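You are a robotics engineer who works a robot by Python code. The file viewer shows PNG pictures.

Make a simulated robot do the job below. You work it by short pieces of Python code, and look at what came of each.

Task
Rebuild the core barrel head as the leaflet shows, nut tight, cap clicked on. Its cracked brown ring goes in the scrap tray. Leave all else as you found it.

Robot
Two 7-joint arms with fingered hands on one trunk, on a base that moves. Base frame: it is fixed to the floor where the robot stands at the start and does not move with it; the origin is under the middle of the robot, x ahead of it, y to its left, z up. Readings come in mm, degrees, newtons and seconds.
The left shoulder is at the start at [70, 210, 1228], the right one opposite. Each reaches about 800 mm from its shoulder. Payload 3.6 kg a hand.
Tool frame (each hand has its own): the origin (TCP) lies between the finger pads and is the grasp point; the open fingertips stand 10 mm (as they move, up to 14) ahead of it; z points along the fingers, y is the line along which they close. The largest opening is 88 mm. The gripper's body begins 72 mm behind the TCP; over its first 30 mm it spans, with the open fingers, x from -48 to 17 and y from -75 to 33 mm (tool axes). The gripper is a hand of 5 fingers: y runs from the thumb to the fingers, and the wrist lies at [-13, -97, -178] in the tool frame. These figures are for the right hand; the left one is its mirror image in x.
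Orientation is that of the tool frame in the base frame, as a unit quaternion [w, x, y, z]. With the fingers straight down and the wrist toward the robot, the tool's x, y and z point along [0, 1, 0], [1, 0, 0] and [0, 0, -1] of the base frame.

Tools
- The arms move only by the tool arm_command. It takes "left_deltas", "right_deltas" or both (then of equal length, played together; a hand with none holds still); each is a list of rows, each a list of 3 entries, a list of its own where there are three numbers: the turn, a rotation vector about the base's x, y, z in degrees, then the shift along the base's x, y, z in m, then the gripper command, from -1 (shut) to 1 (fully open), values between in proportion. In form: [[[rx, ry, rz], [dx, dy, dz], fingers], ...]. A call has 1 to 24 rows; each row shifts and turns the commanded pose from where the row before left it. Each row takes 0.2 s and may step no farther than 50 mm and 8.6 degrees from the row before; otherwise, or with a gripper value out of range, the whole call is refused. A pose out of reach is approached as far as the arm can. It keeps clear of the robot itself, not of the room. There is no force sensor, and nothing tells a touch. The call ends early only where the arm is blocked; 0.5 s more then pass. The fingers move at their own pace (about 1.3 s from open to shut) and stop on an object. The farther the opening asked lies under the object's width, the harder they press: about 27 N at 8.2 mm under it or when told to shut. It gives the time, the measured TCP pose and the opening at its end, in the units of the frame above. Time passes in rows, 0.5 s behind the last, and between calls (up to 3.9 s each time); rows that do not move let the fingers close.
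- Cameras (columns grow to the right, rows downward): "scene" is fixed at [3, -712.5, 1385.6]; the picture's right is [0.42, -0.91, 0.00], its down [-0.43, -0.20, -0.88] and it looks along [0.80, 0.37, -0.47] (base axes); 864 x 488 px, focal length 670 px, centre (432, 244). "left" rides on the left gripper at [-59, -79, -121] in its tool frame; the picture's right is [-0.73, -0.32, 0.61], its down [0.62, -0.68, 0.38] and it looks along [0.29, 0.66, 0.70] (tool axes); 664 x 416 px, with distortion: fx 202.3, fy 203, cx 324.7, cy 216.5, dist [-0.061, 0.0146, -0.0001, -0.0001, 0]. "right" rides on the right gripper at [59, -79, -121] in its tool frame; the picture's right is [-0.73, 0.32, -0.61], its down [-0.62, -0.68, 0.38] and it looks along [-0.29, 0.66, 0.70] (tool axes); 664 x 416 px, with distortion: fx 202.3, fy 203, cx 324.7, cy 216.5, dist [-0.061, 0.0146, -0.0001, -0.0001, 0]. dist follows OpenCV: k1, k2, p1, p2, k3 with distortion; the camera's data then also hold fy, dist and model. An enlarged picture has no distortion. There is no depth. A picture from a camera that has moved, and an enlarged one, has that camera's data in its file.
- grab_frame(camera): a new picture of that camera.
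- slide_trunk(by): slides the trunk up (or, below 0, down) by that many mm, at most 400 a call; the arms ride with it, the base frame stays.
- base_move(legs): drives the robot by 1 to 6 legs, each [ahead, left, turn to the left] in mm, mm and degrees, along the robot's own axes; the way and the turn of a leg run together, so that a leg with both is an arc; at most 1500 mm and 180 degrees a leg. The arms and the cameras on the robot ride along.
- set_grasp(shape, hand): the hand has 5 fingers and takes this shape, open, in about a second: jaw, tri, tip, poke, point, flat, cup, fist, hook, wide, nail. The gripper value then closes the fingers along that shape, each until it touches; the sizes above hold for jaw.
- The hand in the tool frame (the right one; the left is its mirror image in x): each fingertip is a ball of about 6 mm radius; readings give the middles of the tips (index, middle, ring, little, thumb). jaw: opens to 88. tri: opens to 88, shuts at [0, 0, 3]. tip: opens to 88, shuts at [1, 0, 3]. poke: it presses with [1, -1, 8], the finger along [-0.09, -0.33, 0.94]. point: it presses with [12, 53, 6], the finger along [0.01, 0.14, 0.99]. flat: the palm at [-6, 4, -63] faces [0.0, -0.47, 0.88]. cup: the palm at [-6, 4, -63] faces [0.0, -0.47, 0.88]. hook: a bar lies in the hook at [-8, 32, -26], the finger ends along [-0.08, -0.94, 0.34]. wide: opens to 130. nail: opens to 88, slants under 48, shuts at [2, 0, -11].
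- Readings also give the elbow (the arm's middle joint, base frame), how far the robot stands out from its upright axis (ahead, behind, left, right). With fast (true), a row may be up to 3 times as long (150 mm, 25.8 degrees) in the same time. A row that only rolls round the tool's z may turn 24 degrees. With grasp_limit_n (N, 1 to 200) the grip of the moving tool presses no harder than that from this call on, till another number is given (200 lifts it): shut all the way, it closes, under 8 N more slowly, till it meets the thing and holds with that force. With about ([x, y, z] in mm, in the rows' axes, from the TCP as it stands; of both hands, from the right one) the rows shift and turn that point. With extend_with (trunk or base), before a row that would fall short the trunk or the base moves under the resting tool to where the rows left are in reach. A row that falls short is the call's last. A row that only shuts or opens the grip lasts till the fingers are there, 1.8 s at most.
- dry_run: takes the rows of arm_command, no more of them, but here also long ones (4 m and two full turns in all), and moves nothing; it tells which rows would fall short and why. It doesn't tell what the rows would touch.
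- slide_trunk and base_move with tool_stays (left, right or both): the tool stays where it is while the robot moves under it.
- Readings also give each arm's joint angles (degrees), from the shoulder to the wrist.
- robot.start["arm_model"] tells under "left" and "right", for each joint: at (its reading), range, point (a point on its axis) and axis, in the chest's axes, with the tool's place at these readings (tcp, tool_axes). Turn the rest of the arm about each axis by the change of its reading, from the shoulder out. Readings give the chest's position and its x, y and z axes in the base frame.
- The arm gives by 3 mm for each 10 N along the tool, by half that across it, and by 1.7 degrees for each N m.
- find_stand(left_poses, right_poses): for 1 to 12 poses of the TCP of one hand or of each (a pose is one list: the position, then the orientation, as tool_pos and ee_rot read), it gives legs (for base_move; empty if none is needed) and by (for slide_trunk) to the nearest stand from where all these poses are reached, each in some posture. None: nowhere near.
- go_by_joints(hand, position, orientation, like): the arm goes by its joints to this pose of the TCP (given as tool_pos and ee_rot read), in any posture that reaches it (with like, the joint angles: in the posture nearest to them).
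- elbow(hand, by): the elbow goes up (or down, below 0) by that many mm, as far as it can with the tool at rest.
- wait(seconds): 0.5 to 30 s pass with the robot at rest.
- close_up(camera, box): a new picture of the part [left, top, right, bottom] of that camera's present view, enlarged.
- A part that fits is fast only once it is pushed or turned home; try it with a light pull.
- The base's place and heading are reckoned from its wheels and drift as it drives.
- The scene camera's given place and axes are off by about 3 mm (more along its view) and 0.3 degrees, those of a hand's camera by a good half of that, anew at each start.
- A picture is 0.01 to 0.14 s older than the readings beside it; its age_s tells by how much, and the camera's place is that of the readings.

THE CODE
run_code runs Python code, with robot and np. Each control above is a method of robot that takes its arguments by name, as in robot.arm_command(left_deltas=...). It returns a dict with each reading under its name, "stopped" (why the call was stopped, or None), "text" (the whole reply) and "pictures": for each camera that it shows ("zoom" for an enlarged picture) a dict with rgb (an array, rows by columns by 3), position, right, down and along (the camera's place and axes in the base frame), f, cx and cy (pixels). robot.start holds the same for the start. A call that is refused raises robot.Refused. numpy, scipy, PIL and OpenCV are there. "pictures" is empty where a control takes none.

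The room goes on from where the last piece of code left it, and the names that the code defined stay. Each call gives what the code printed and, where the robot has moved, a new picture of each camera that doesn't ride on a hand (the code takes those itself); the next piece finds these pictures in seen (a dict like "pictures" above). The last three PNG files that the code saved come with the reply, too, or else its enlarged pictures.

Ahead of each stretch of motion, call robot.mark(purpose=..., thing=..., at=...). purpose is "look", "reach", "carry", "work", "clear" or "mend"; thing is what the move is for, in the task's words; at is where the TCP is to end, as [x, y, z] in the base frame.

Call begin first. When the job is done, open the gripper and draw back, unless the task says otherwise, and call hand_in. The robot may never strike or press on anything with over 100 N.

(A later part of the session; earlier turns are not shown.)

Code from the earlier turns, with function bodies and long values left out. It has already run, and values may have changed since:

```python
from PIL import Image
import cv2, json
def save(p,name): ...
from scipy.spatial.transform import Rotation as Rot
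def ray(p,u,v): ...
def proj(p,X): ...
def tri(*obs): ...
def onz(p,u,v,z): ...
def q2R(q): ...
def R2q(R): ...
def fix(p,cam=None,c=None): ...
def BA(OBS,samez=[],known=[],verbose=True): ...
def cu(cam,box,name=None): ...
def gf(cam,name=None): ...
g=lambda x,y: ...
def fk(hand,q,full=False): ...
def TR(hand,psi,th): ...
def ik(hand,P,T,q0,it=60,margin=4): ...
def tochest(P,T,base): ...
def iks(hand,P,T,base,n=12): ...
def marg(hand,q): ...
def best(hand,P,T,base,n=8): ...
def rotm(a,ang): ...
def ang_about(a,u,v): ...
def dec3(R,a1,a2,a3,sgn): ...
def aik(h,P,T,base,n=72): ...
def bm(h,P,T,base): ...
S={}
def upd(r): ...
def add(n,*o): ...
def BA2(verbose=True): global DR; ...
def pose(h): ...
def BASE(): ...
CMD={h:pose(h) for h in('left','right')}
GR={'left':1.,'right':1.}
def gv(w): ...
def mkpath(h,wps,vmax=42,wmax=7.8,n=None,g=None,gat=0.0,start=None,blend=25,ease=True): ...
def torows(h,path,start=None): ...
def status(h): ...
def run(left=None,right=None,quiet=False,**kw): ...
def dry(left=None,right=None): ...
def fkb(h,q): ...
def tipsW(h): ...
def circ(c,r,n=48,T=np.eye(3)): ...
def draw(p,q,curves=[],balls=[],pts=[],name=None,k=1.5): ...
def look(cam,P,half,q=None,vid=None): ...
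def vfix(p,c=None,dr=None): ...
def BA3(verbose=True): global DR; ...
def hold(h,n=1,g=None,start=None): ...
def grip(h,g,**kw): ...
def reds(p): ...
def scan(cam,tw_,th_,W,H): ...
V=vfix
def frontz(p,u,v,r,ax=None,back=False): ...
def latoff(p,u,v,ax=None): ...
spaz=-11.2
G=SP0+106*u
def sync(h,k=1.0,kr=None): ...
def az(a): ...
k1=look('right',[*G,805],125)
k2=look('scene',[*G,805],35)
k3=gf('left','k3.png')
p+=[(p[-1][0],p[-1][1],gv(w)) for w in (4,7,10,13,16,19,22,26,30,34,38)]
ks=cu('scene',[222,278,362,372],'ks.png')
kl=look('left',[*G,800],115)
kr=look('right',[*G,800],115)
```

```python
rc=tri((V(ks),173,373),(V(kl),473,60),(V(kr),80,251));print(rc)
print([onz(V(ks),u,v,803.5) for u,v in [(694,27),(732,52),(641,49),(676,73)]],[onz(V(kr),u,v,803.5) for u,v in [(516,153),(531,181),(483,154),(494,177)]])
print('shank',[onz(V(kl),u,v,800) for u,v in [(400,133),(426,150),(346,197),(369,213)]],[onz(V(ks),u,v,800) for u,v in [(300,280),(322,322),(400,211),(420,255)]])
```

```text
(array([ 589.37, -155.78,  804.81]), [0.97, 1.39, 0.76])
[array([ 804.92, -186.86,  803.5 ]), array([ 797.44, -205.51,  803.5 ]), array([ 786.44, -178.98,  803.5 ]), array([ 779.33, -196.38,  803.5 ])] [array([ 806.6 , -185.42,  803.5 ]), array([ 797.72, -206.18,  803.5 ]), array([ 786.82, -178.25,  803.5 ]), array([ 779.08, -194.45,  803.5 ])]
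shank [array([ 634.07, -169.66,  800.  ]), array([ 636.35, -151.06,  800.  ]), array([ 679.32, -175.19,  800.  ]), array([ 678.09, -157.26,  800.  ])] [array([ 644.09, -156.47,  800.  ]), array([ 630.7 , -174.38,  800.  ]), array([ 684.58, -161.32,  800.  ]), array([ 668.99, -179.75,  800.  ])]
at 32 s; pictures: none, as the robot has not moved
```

```python
SP1=np.array([589.4,-155.8]);spaz=-9.8;G=SP1+103*az(spaz)[:2]
sync('left',0.6,0.5)
TL=TR('left',180+spaz,90)
robot.mark(purpose='mend',thing='spanner',at=[*G,803.3])
run(left=mkpath('left',[([*G,803.3],TL)],g=gv(22),n=3))
print(S['left_fingertips'])
grip('left',-1,grasp_limit_n=8)
tw=tipsW('left');print(tw)
ks=cu('scene',[222,278,362,372],'ks.png');kl=look('left',[*G,800],40);draw(kl,V(kl),balls=tw[[0,1,4]],name='kl.png');kr=look('right',[*G,800],115);save(kr,'kr.png')
```

```text
left pos [ 690.8 -173.5  803. ] err [-0.1  -0.17 -0.3 ] rerr [-0.12 -0.1  -0.3 ] open 22.2 q [75.4, 67.6, -119.8, 101.7, 116.0, -20.1, -61.5] t 33.2 chest z 1226.9
[[-5.1, 14.9, 2.3], [9.1, 16.3, 3.2], [22.6, 17.2, 0.4], [35.2, 18.8, -9.4], [-0.5, -12.2, 1.1]]
left pos [ 690.4 -173.1  804.1] err [-0.5   0.23  0.8 ] rerr [-0.25 -0.21 -0.3 ] open 16.5 q [75.5, 67.7, -119.8, 101.9, 116.0, -20.1, -61.5] t 34.0 chest z 1226.9
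[[-5.1, 14.2, 3.8], [8.8, 14.8, 2.6], [23.1, 12.7, 1.1], [35.4, 10.5, -10.3], [0.2, -13.7, 1.5]]
[[ 682.9  -186.2   800.33]
 [ 696.48 -189.22  801.59]
 [ 710.92 -189.66  803.15]
 [ 723.37 -189.6   814.59]
 [ 693.   -159.65  802.55]]
at 34 s; pictures: scene, ks.png, kl.png, kr.png
```

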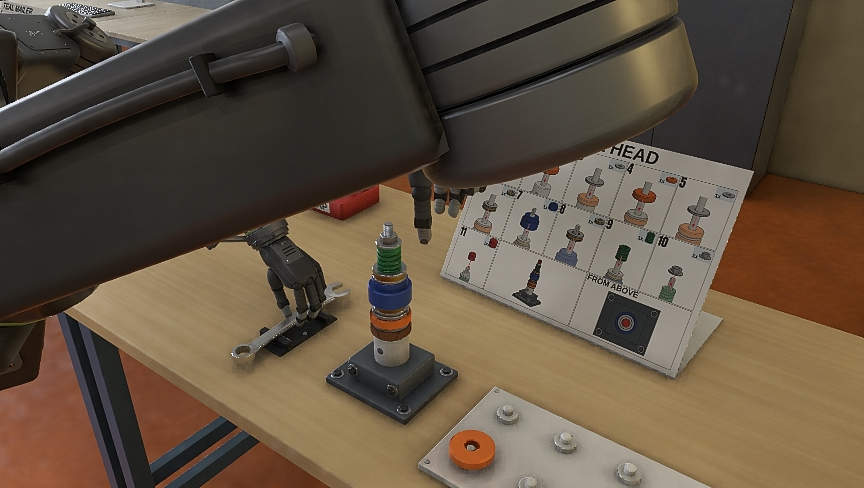

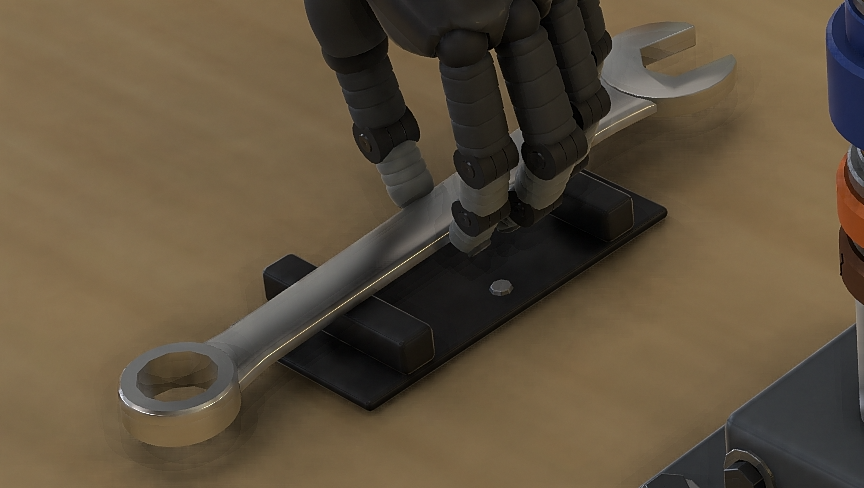

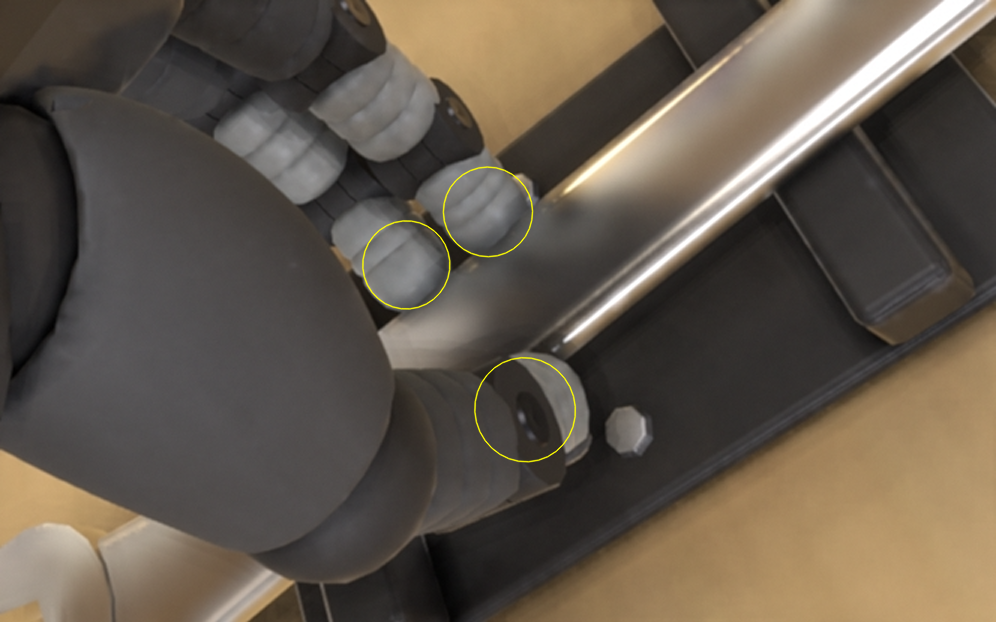

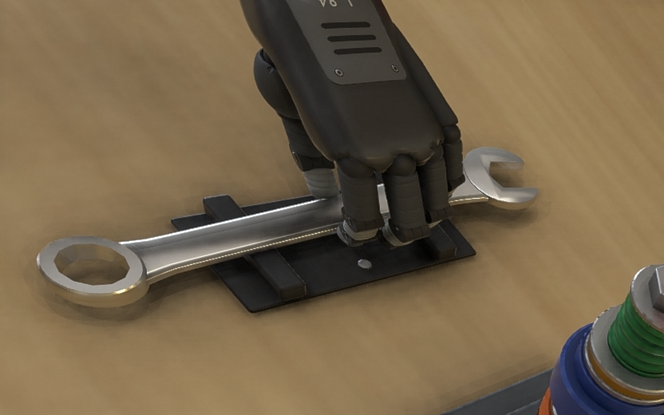

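```python
robot.mark(purpose='carry',thing='spanner',at=[*G,815])
grip('left',-1,grasp_limit_n=12)
run(left=mkpath('left',[([*G,813],None)],vmax=4,ease=False));print(S['left_fingertips'])
tw=tipsW('left');print(tw)
ks=cu('scene',[222,268,362,372],'ks.png');kl=look('left',[*G,810],115);save(kl,'kl.png');kr=look('right',[*G,810],115);save(kr,'kr.png')
```

```text
left pos [ 690.5 -173.3  803.8] err [-0.4   0.03  0.5 ] rerr [-0.13 -0.22 -0.3 ] open 16.8 q [75.5, 67.6, -119.8, 101.8, 115.9, -20.1, -61.4] t 34.6 chest z 1226.9
[[-5.2, 14.2, 3.2], [8.5, 13.6, 2.4], [23.1, 12.7, 1.1], [34.1, 10.1, -10.2], [0.2, -13.7, 1.5]]
left pos [ 691.6 -173.3  812.6] err [ 0.7   0.03 -0.4 ] rerr [-0.13 -0.22 -0.18] open 2.1 q [77.2, 68.6, -120.3, 103.3, 114.3, -21.0, -59.3] t 35.9 chest z 1226.9
[[-5.1, 6.7, 3.7], [8.8, 8.1, 2.2], [22.5, 8.6, -0.6], [37.0, 5.2, -9.9], [0.1, -6.0, 1.7]]
[[ 685.43 -179.02  808.89]
 [ 698.87 -182.81  810.45]
 [ 712.27 -185.67  813.31]
 [ 727.1  -184.81  822.66]
 [ 692.75 -167.41  810.89]]
at 36 s; pictures: scene, ks.png, kl.png, kr.png
```

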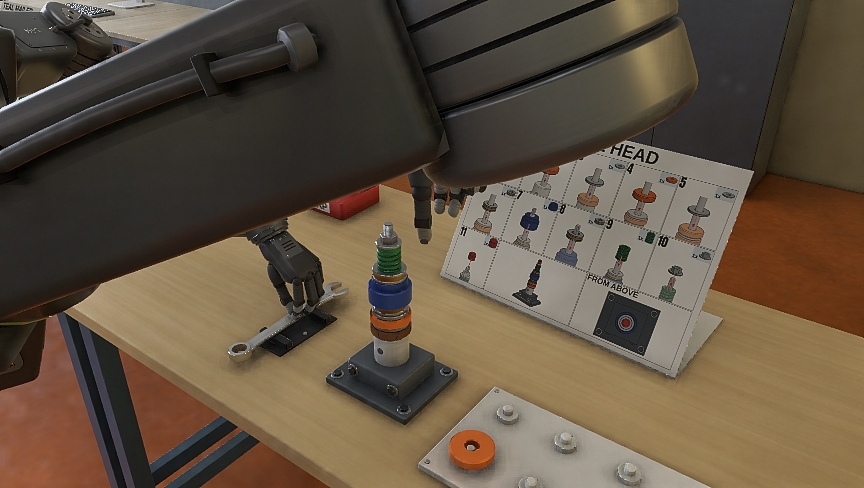

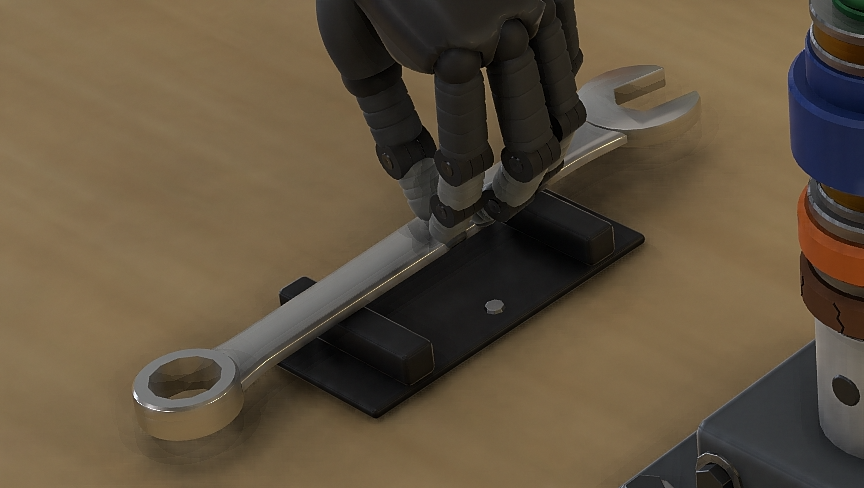

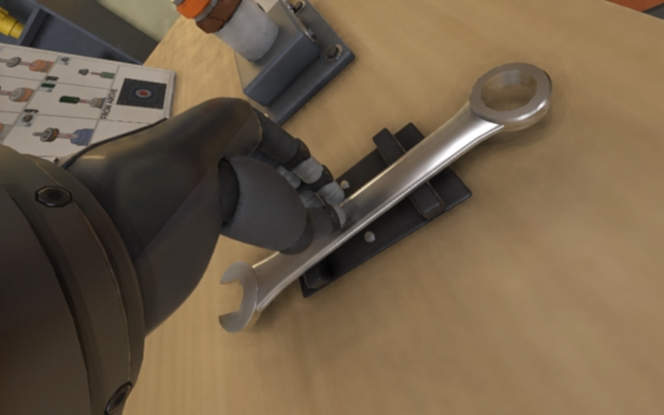

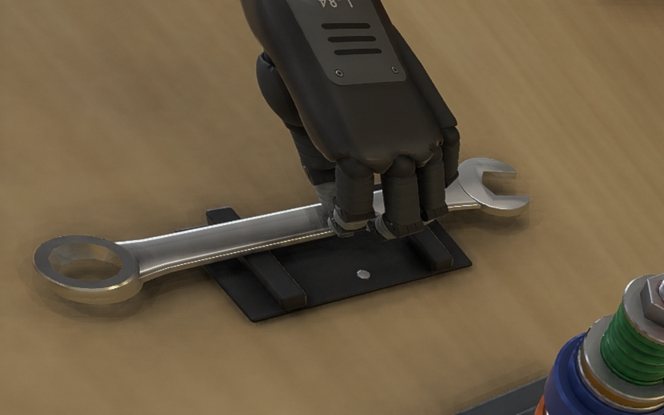

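```python
rc=tri((V(ks),187,374),(V(kl),512,90),(V(kr),85,261));print(rc)
jt=[onz(V(ks),u,v,803.5) for u,v in [(663,69),(698,93)]];print(jt)
jc=(jt[0]+jt[1])/2-12*az(-24)
SP1=rc[0][:2];spaz=np.degrees(np.arctan2(*(jc[:2]-SP1)[::-1]));print(spaz)
G=SP1+103*az(spaz)[:2];print(G)
TILT=Rot.from_euler('xy',[-2,-3],degrees=True).as_matrix()
TL=TR('left',180+spaz,90)@TILT
robot.mark(purpose='mend',thing='spanner',at=[*G,801])
p=hold('left',2,gv(28));GR['left']=gv(28)
run(left=p+mkpath('left',[([*G,800.8],TL)],vmax=6))
tw=tipsW('left');print(tw)
ks=look('scene',[*G,800],30);draw(ks,V(ks),balls=tw[[0,1,4]],name='ks.png')
```

```text
(array([ 589.71, -151.52,  806.13]), [1.02, 1.7, 0.69])
[array([ 805.36, -184.21,  803.5 ]), array([ 797.18, -203.6 ,  803.5 ])]
-10.589385508923382
[ 690.95 -170.45]
left pos [ 690.4 -170.6  799.9] err [-0.55 -0.15 -0.9 ] rerr [-0.23  0.06 -0.02] open 26.9 q [69.5, 68.1, -113.2, 98.4, 126.1, -24.8, -71.8] t 38.2 chest z 1226.9
[[ 682.43 -189.39  796.9 ]
 [ 696.07 -192.32  797.28]
 [ 709.66 -194.35  799.35]
 [ 720.9  -197.8   808.4 ]
 [ 694.5  -150.26  795.67]]
at 38 s; pictures: scene, ks.png
```

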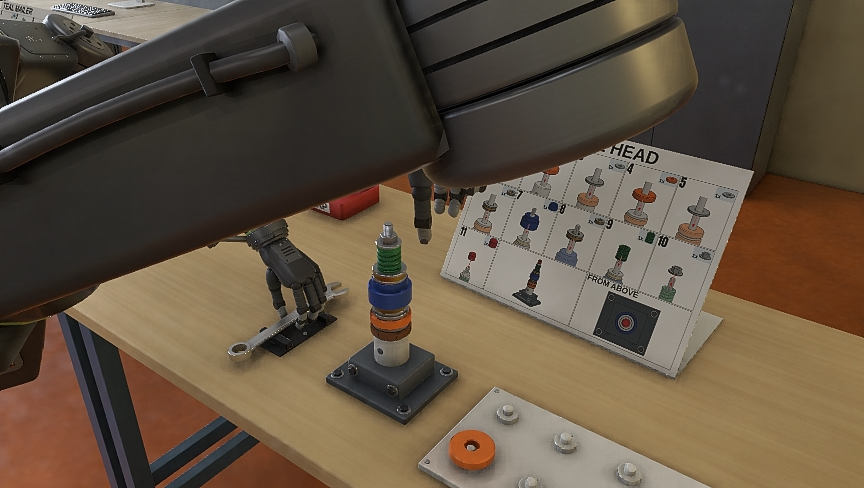

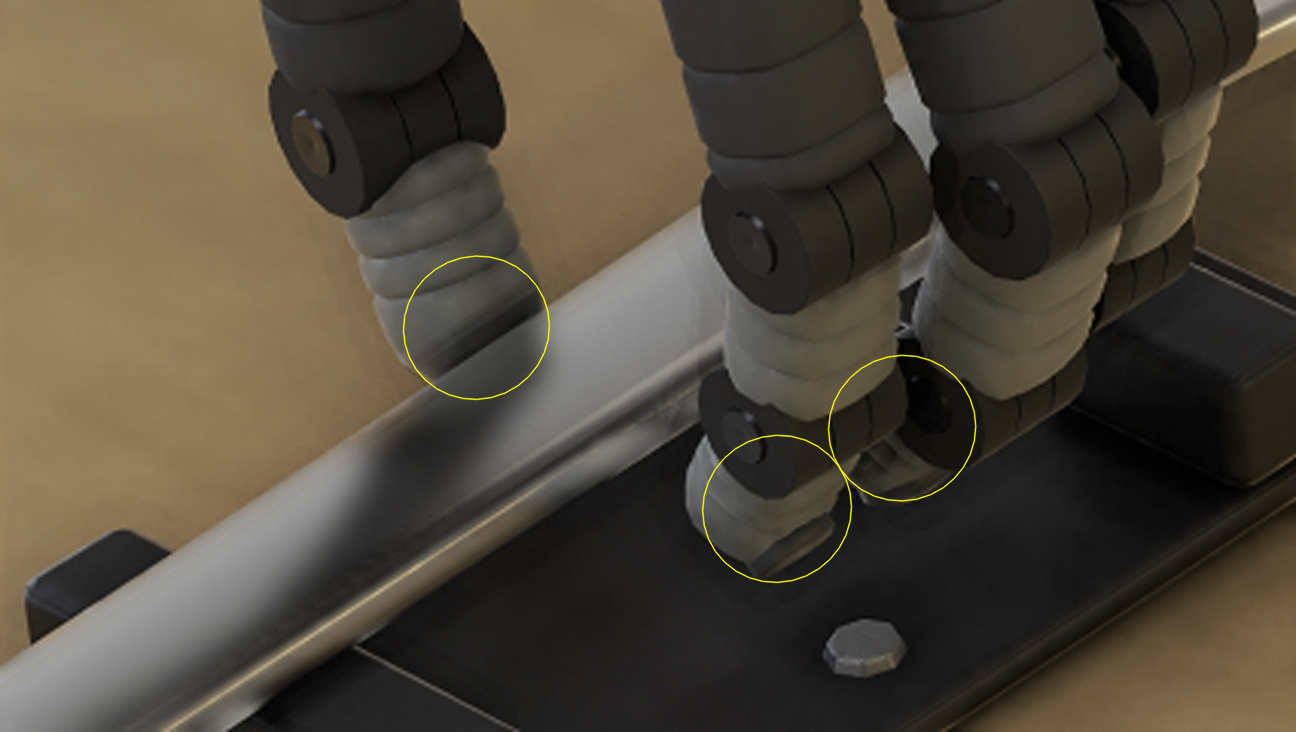

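```python
run(left=mkpath('left',[([*G,802.0],None)],g=gv(22)))
grip('left',-1,grasp_limit_n=10);print(tipsW('left'))
robot.mark(purpose='carry',thing='spanner',at=[*G,815])
if S['left_opening']>13:
    run(left=mkpath('left',[([*G,812],None)],vmax=4,ease=False));print(S['left_fingertips'])
ks=cu('scene',[222,268,362,372],'ks.png');kl=look('left',[*G,810],115);save(kl,'kl.png');kr=look('right',[*G,810],115);save(kr,'kr.png')
```

```text
left pos [ 692.1 -170.1  801. ] err [ 1.15  0.35 -1.  ] rerr [-0.13 -0.07 -0.02] open 21.3 q [69.6, 68.3, -113.1, 98.5, 126.0, -24.9, -71.8] t 39.0 chest z 1226.9
left pos [ 691.8 -170.   801. ] err [ 0.85  0.45 -1.  ] rerr [-0.12  0.05 -0.03] open 20.0 q [69.6, 68.3, -113.1, 98.5, 126.0, -24.9, -71.8] t 39.8 chest z 1226.9
[[-5.0, 16.9, 3.0], [9.1, 13.9, 2.3], [23.3, 14.5, 0.0], [35.0, 13.2, -9.9], [-1.3, -11.4, 1.7]]
[[ 683.64 -185.76  798.9 ]
 [ 698.06 -185.39  798.74]
 [ 712.03 -188.54  800.31]
 [ 724.33 -189.15  809.52]
 [ 692.5  -158.61  798.95]]
left pos [ 691.6 -170.2  810.9] err [ 0.65  0.25 -1.1 ] rerr [-0.11  0.16 -0.03] open 19.4 q [71.4, 69.3, -113.5, 100.1, 124.3, -25.7, -69.4] t 40.9 chest z 1226.9
[[-5.0, 16.9, 3.0], [9.1, 13.9, 2.3], [23.3, 14.5, 0.0], [35.0, 13.2, -9.9], [-1.4, -13.8, 1.9]]
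at 41 s; pictures: scene, ks.png, kl.png, kr.png
```

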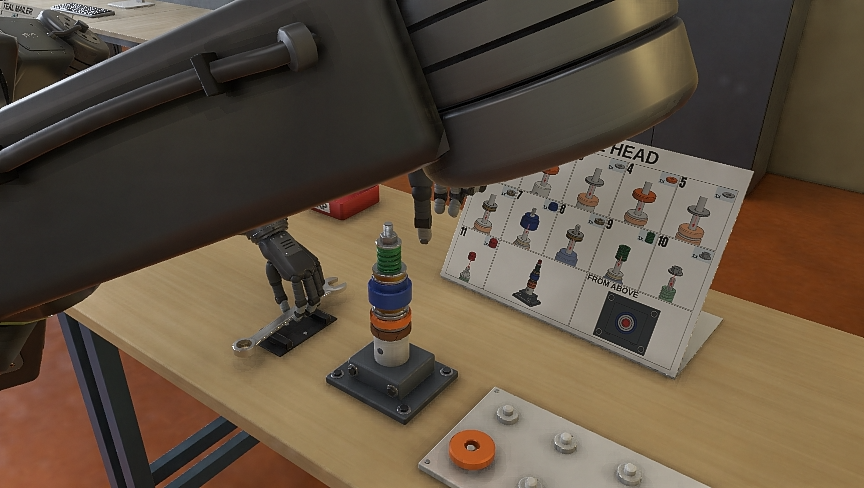

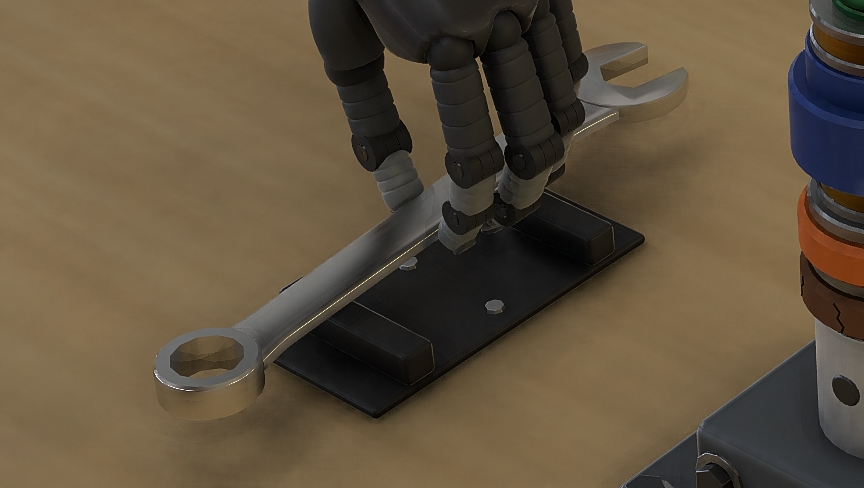

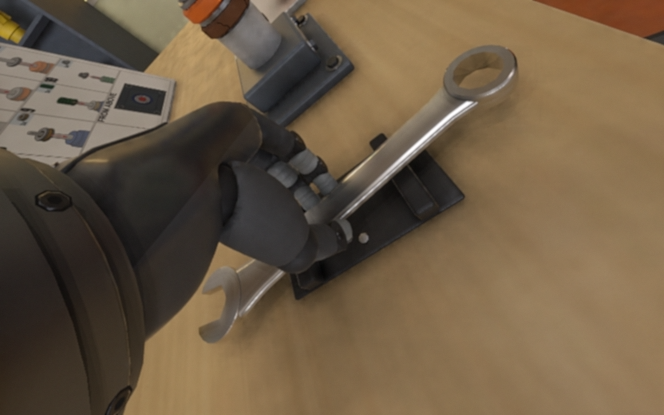

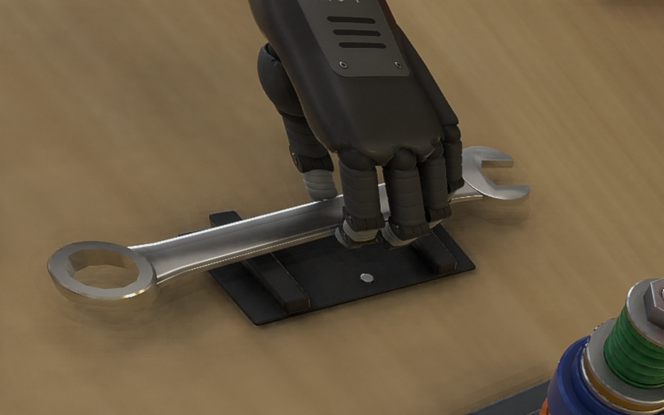

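```python
upd(robot.wait(seconds=2));print(S['left_opening'],S['left_fingertips'])
ks2=cu('scene',[222,268,362,372]);print(np.abs(cv2.GaussianBlur(ks2['rgb'].astype(float)-ks['rgb'],(0,0),2)).max())
J0=np.array([793,-184,811.])
ja=look('scene',J0,26);jb=look('left',J0,30);jc=look('right',J0,30)
save(ja,'ja.png');save(jb,'jb.png');save(jc,'jc.png')
```

```text
18.1 [[-3.8, 14.7, 3.4], [9.1, 13.9, 2.3], [23.3, 14.5, 0.0], [35.0, 13.2, -9.9], [0.9, -13.0, 2.0]]
83.2038551056152
at 43 s; pictures: scene, ja.png, jb.png, jc.png
```

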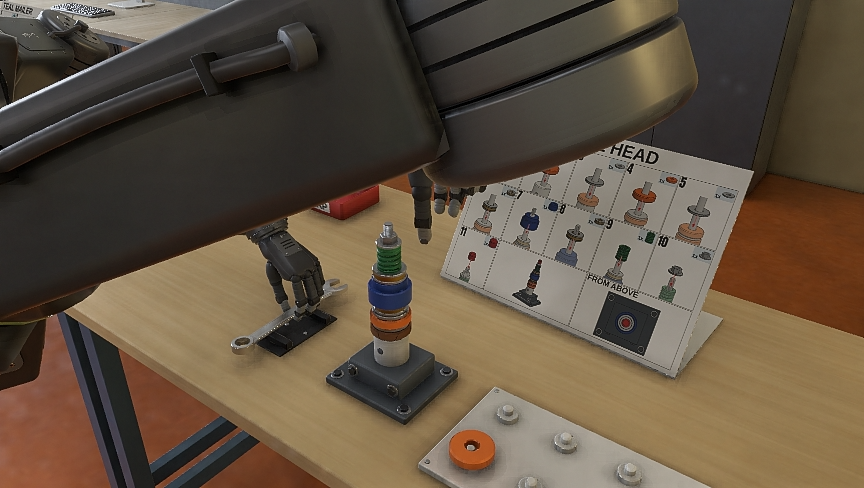

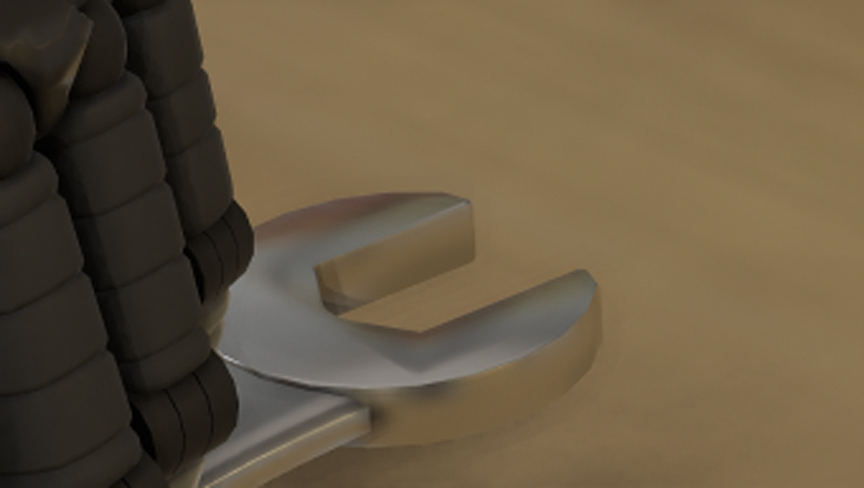

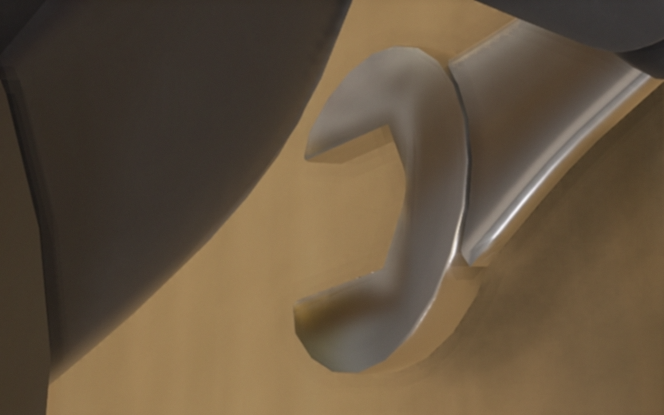

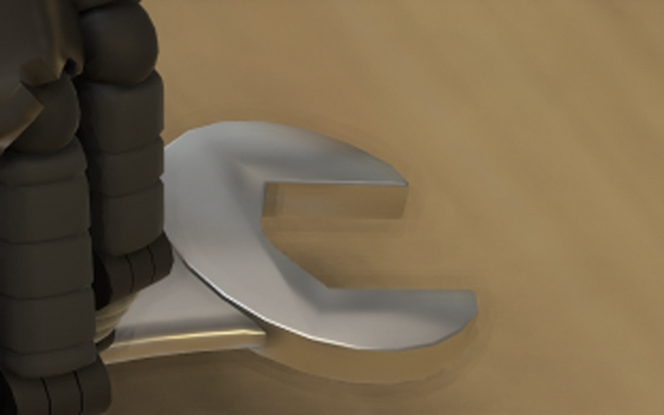

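```python
ims=[]
for i in range(3):
    p=cu('left',[420,130,500,190]);ims.append(p['rgb'][::2,::2]);p=cu('scene',[222,268,362,372]);ims.append(cv2.resize(p['rgb'][20:450,130:720],(332,208)))
    if i<2: upd(robot.wait(seconds=2));print(S['left_opening'],S['left_fingertips'],S['left_tool_pos'])
Image.fromarray(np.vstack([np.hstack(ims[0::2]),np.hstack(ims[1::2])])).save('w.png')
```

```text
17.0 [[-4.3, 15.4, 2.4], [9.2, 15.4, 3.4], [22.8, 11.6, 0.7], [34.4, 11.1, -10.6], [0.9, -13.0, 2.0]] [691.6, -170.1, 811.0]
18.1 [[-4.3, 15.4, 2.4], [9.2, 15.4, 3.4], [22.8, 11.6, 0.7], [34.4, 11.1, -10.6], [-0.5, -13.9, 2.0]] [691.6, -170.1, 811.0]
at 47 s; pictures: scene, w.png
```

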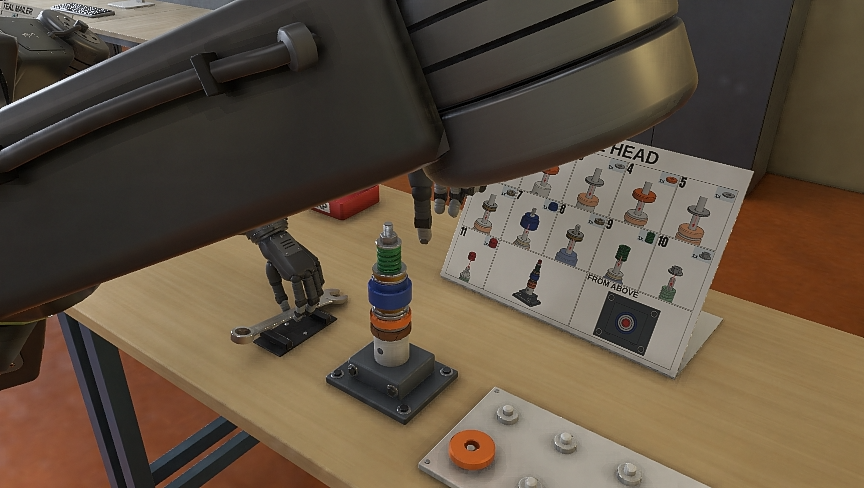

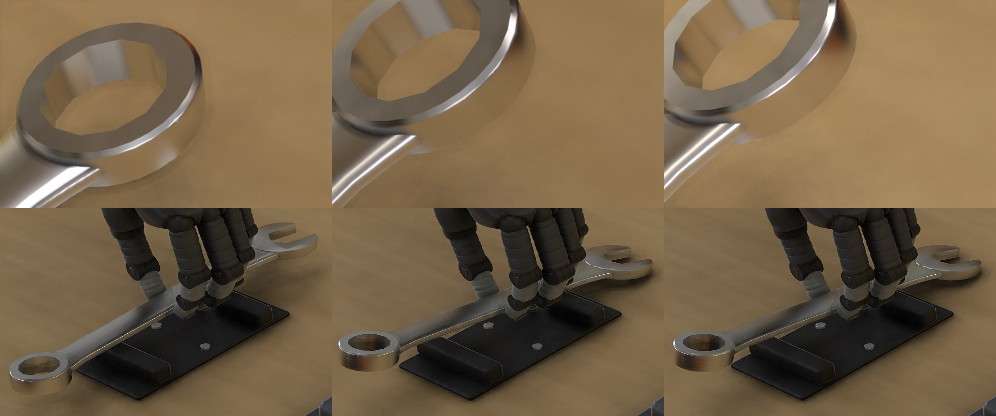

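```python
robot.mark(purpose='mend',thing='spanner',at=[*G,830])
p=mkpath('left',[([*G,803],None)],vmax=4,ease=False)
e=p[-1];p+=[(e[0],e[1],gv(w)) for w in (22,26,30)]
run(left=p);run(left=mkpath('left',[([*G,830],None)],vmax=20))
upd(robot.set_grasp(shape='tri',hand='left'));print(S['left_fingertips'])
ks=cu('scene',[222,278,362,372],'ks.png');kl=look('left',[*G,800],115);save(kl,'kl.png');kr=look('right',[*G,800],115);save(kr,'kr.png')
```

```text
left pos [ 691.5 -170.6  802.1] err [ 0.55 -0.15 -0.9 ] rerr [-0.11  0.05  0.09] open 31.0 q [71.8, 68.1, -115.6, 98.7, 127.5, -24.4, -72.5] t 49.0 chest z 1227.8
left pos [ 689.7 -169.6  829.3] err [-1.25  0.85 -0.7 ] rerr [-0.12  0.05 -0.03] open 31.2 q [76.5, 70.8, -116.8, 102.7, 122.9, -26.4, -66.5] t 49.8 chest z 1227.8
[[-7.5, 49.0, 2.0], [7.8, 48.4, 2.8], [21.6, -6.0, -42.0], [29.8, -7.9, -48.1], [0.0, -50.2, 1.1]]
at 51 s; pictures: scene, ks.png, kl.png, kr.png
```

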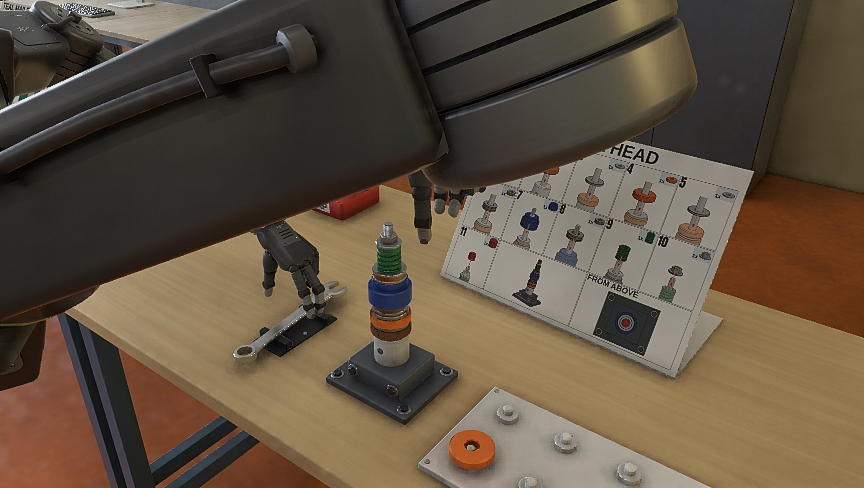

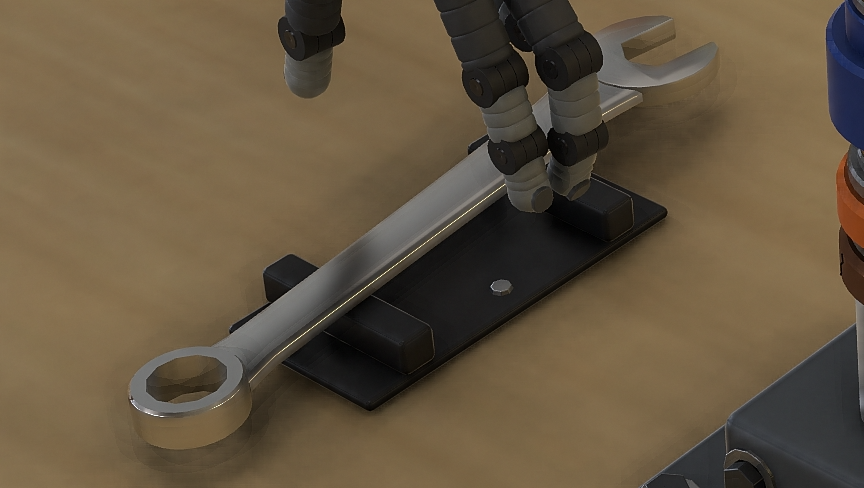

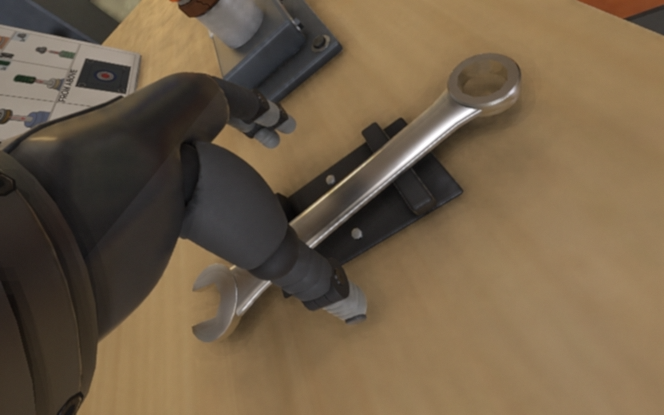

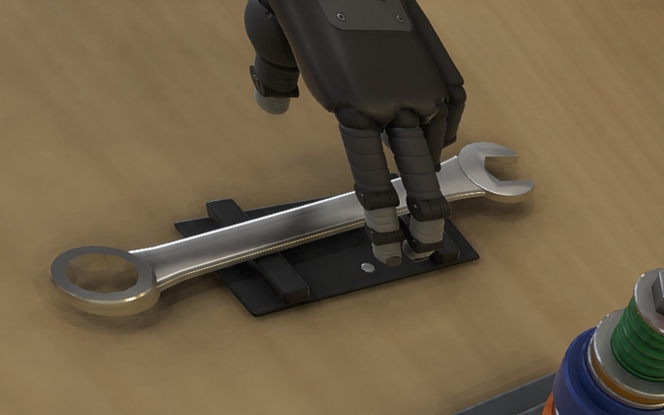

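```python
rc=tri((V(ks),186,378),(V(kl),484,80),(V(kr),100,274));print(rc)
jt=[onz(V(ks),u,v,803.5) for u,v in [(672,18),(717,43)]];print(jt)
ra=look('scene',rc[0]+[20,-3,-5],32);rb=look('right',rc[0]+[20,-3,-5],35);rl=look('left',rc[0]+[20,-3,-5],35)
cs=[circ([*rc[0][:2],z],15.2) for z in (804.7,794.3)]
draw(ra,V(ra),curves=cs,name='ra.png');draw(rb,V(rb),curves=cs,name='rb.png');draw(rl,V(rl),curves=cs,name='rl.png')
```

```text
(array([ 589.03, -161.1 ,  803.99]), [0.67, 0.4, 0.56])
[array([ 806.49, -177.66,  803.5 ]), array([ 799.93, -198.48,  803.5 ])]
at 51 s; pictures: ra.png, rb.png, rl.png
```

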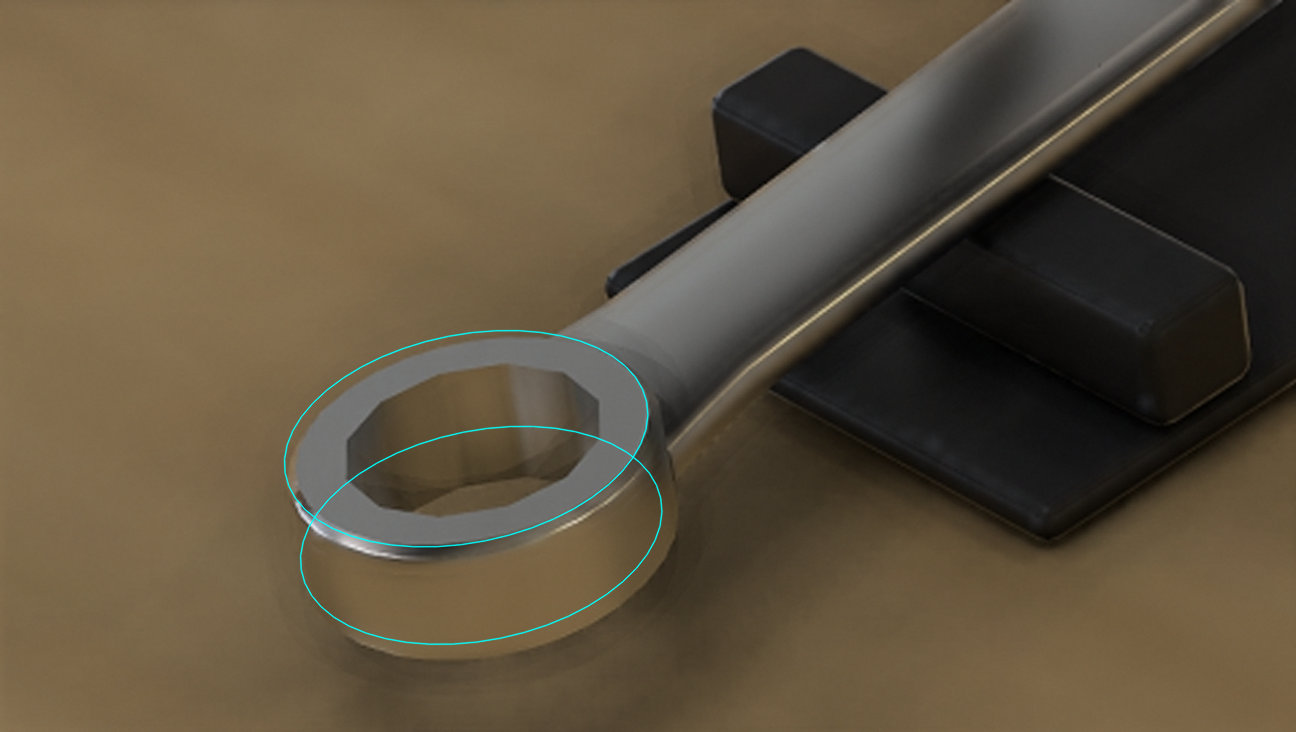

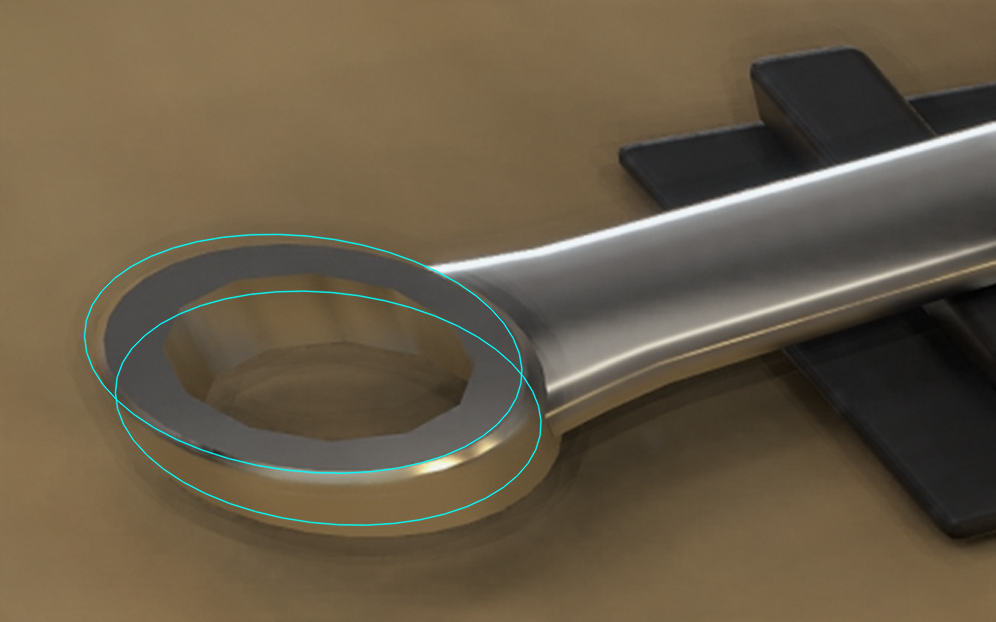

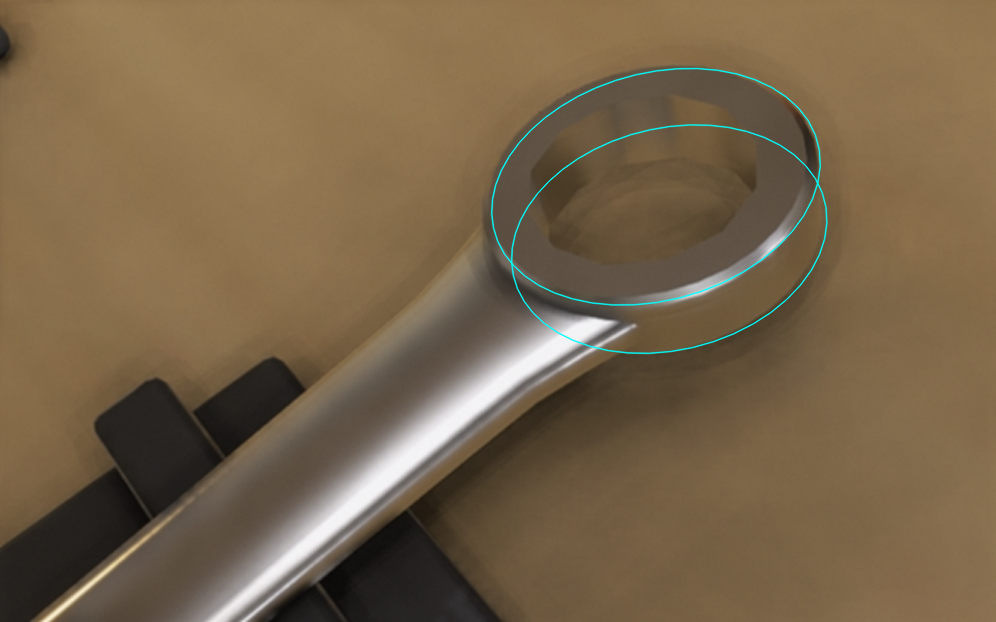

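```python
SP1=np.array([589.5,-161.6]);spaz=-6.3;G=SP1+109*az(spaz)[:2]
TILT=Rot.from_euler('x',-2,degrees=True).as_matrix();TL=TR('left',180+spaz,90)@TILT
robot.mark(purpose='mend',thing='spanner',at=[*G,801])
p=mkpath('left',[([*G,815],TL)],n=3,g=gv(25));GR['left']=gv(25)
p+=mkpath('left',[([*G,801.6],TL)],n=3,start=p[-1][:2])
run(left=p);print(S['left_fingertips'],tipsW('left')[[0,1,4]])
```

```text
left pos [ 697.1 -173.3  799.7] err [-0.74  0.26 -1.9 ] rerr [ 0.04 -0.12 -0.35] open 25.6 q [72.8, 68.4, -117.6, 100.8, 119.8, -18.1, -63.9] t 52.7 chest z 1227.8
[[-6.7, 18.4, 3.6], [7.0, 17.8, 3.5], [21.2, -5.8, -47.2], [29.3, -7.4, -52.1], [0.6, -18.5, 2.0]] [[ 688.31 -190.91  796.71]
 [ 701.98 -191.9   796.82]
 [ 699.83 -155.07  797.07]]
at 53 s; pictures: scene
```

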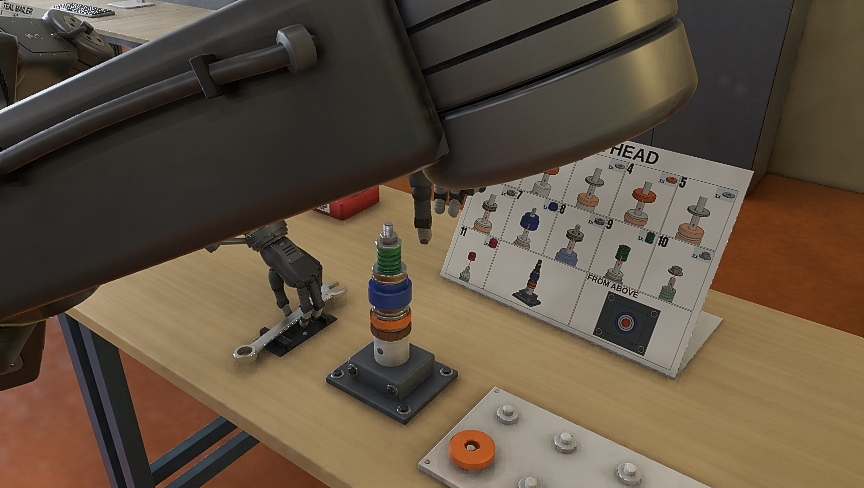

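```python
run(left=mkpath('left',[(CMD['left'][0]+[0,0,1.1],None)]))
grip('left',-1,grasp_limit_n=16);print(tipsW('left')[[0,1,4]])
def shot():
    p=cu('left',[400,120,520,200]);s=cu('scene',[222,268,362,372]);return np.vstack([p['rgb'][::2,::2],cv2.resize(s['rgb'][20:450,130:720],(332,208))])
ims=[shot()]
robot.mark(purpose='carry',thing='spanner',at=[*G,815])
if S['left_opening']>13:
    run(left=mkpath('left',[([*G,814],None)],vmax=4,ease=False));print(S['left_fingertips']);ims.append(shot())
    for i in range(2):
        upd(robot.wait(seconds=2));print(S['left_opening'],S['left_fingertips']);ims.append(shot())
Image.fromarray(np.hstack(ims)).save('w.png')
```

```text
left pos [ 698.1 -173.5  801.3] err [ 0.26  0.06 -1.4 ] rerr [ 0.04 -0.12 -0.35] open 25.9 q [73.0, 68.4, -117.6, 100.9, 119.6, -18.1, -63.6] t 53.1 chest z 1227.8
left pos [ 697.9 -173.3  801.4] err [ 0.06  0.26 -1.3 ] rerr [ 0.04 -0.12 -0.35] open 14.5 q [73.0, 68.5, -117.7, 101.0, 119.6, -18.1, -63.6] t 54.5 chest z 1227.8
[[-7.8, 13.5, 2.6], [8.4, 12.2, 3.0], [21.2, -6.3, -49.4], [29.8, -7.6, -56.1], [-0.4, -14.0, 2.0]]
[[ 688.58 -185.89  799.24]
 [ 704.82 -186.49  798.83]
 [ 699.12 -159.42  798.93]]
left pos [ 697.7 -172.8  813.3] err [-0.14  0.76 -0.7 ] rerr [ 0.04 -0.12 -0.35] open 13.6 q [75.4, 69.8, -118.5, 102.8, 117.3, -19.1, -60.8] t 55.7 chest z 1227.8
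[[-7.8, 13.5, 2.6], [7.3, 12.1, 3.9], [20.8, -4.5, -55.1], [31.4, -4.5, -58.9], [-0.7, -13.6, 2.5]]
13.7 [[-7.8, 13.5, 2.6], [8.3, 12.6, 3.1], [21.1, -2.9, -55.3], [31.4, -4.5, -58.9], [-0.7, -13.6, 2.5]]
13.7 [[-7.8, 13.5, 2.6], [8.3, 12.6, 3.1], [21.1, -2.9, -55.3], [31.4, -4.5, -58.9], [-0.7, -13.6, 2.5]]
at 60 s; pictures: scene, w.png
```

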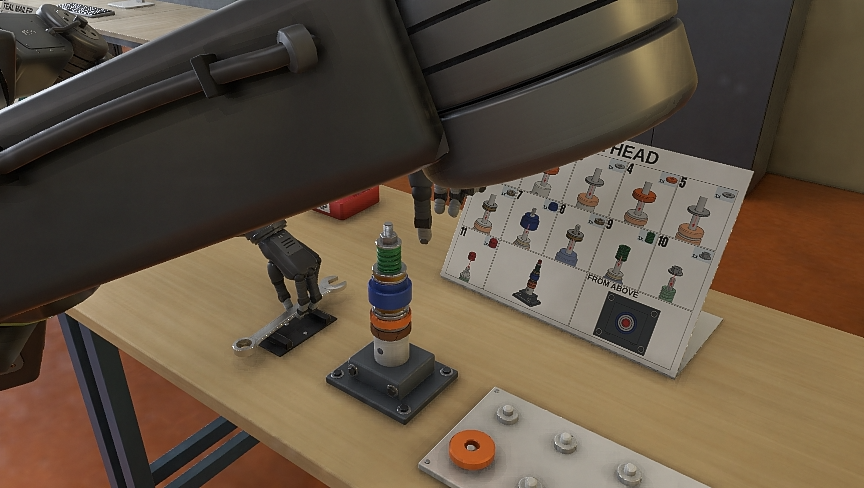

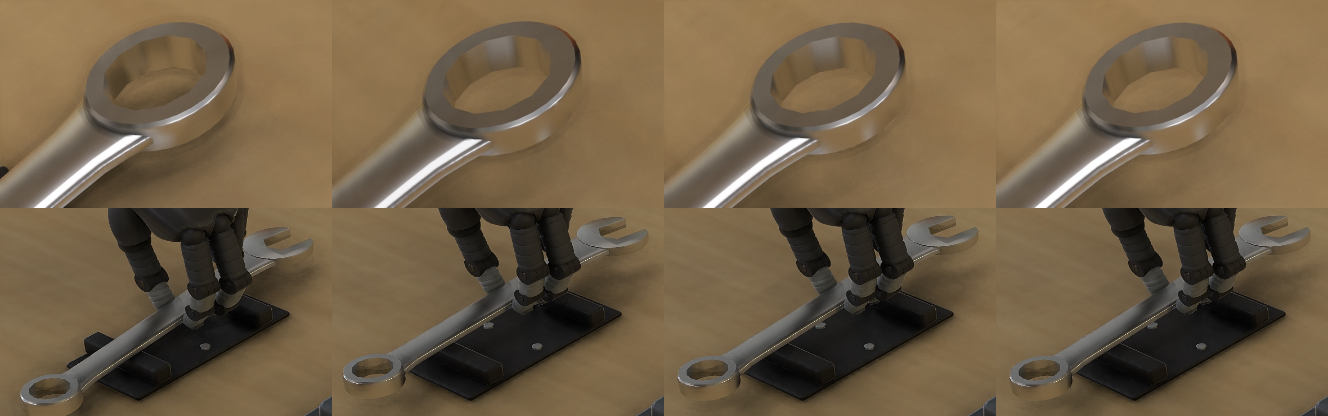

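```python
J0=np.array([793,-182,813.])
ja=look('scene',J0,26);jb=look('left',J0,30);jc=look('right',J0,30)
save(ja,'ja.png');save(jb,'jb.png');save(jc,'jc.png')
```

```text
at 60 s; pictures: ja.png, jb.png, jc.png
```

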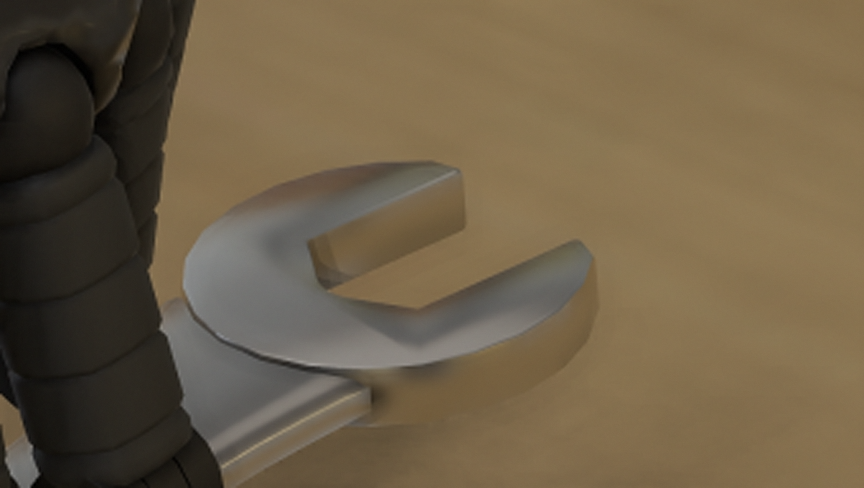

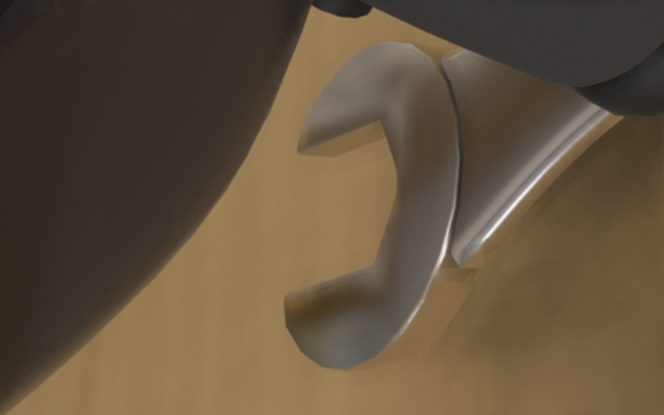

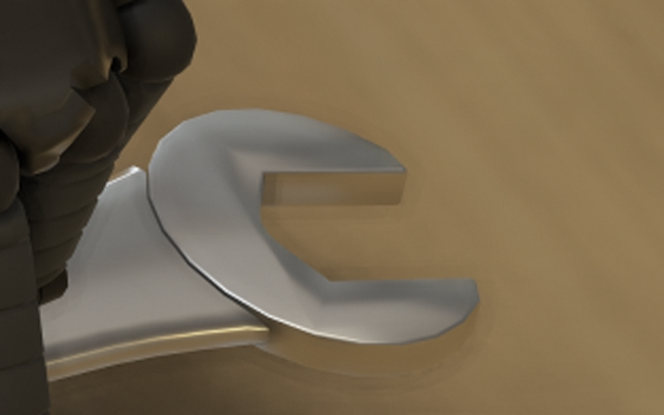

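```python
J1=np.array([590,-163,811.])
ra=look('scene',J1,22);rl=look('left',J1,22);rb=look('right',J1,24)
save(ra,'ra.png');save(rl,'rl.png');save(rb,'rb.png')
```

```text
at 60 s; pictures: ra.png, rl.png, rb.png
```

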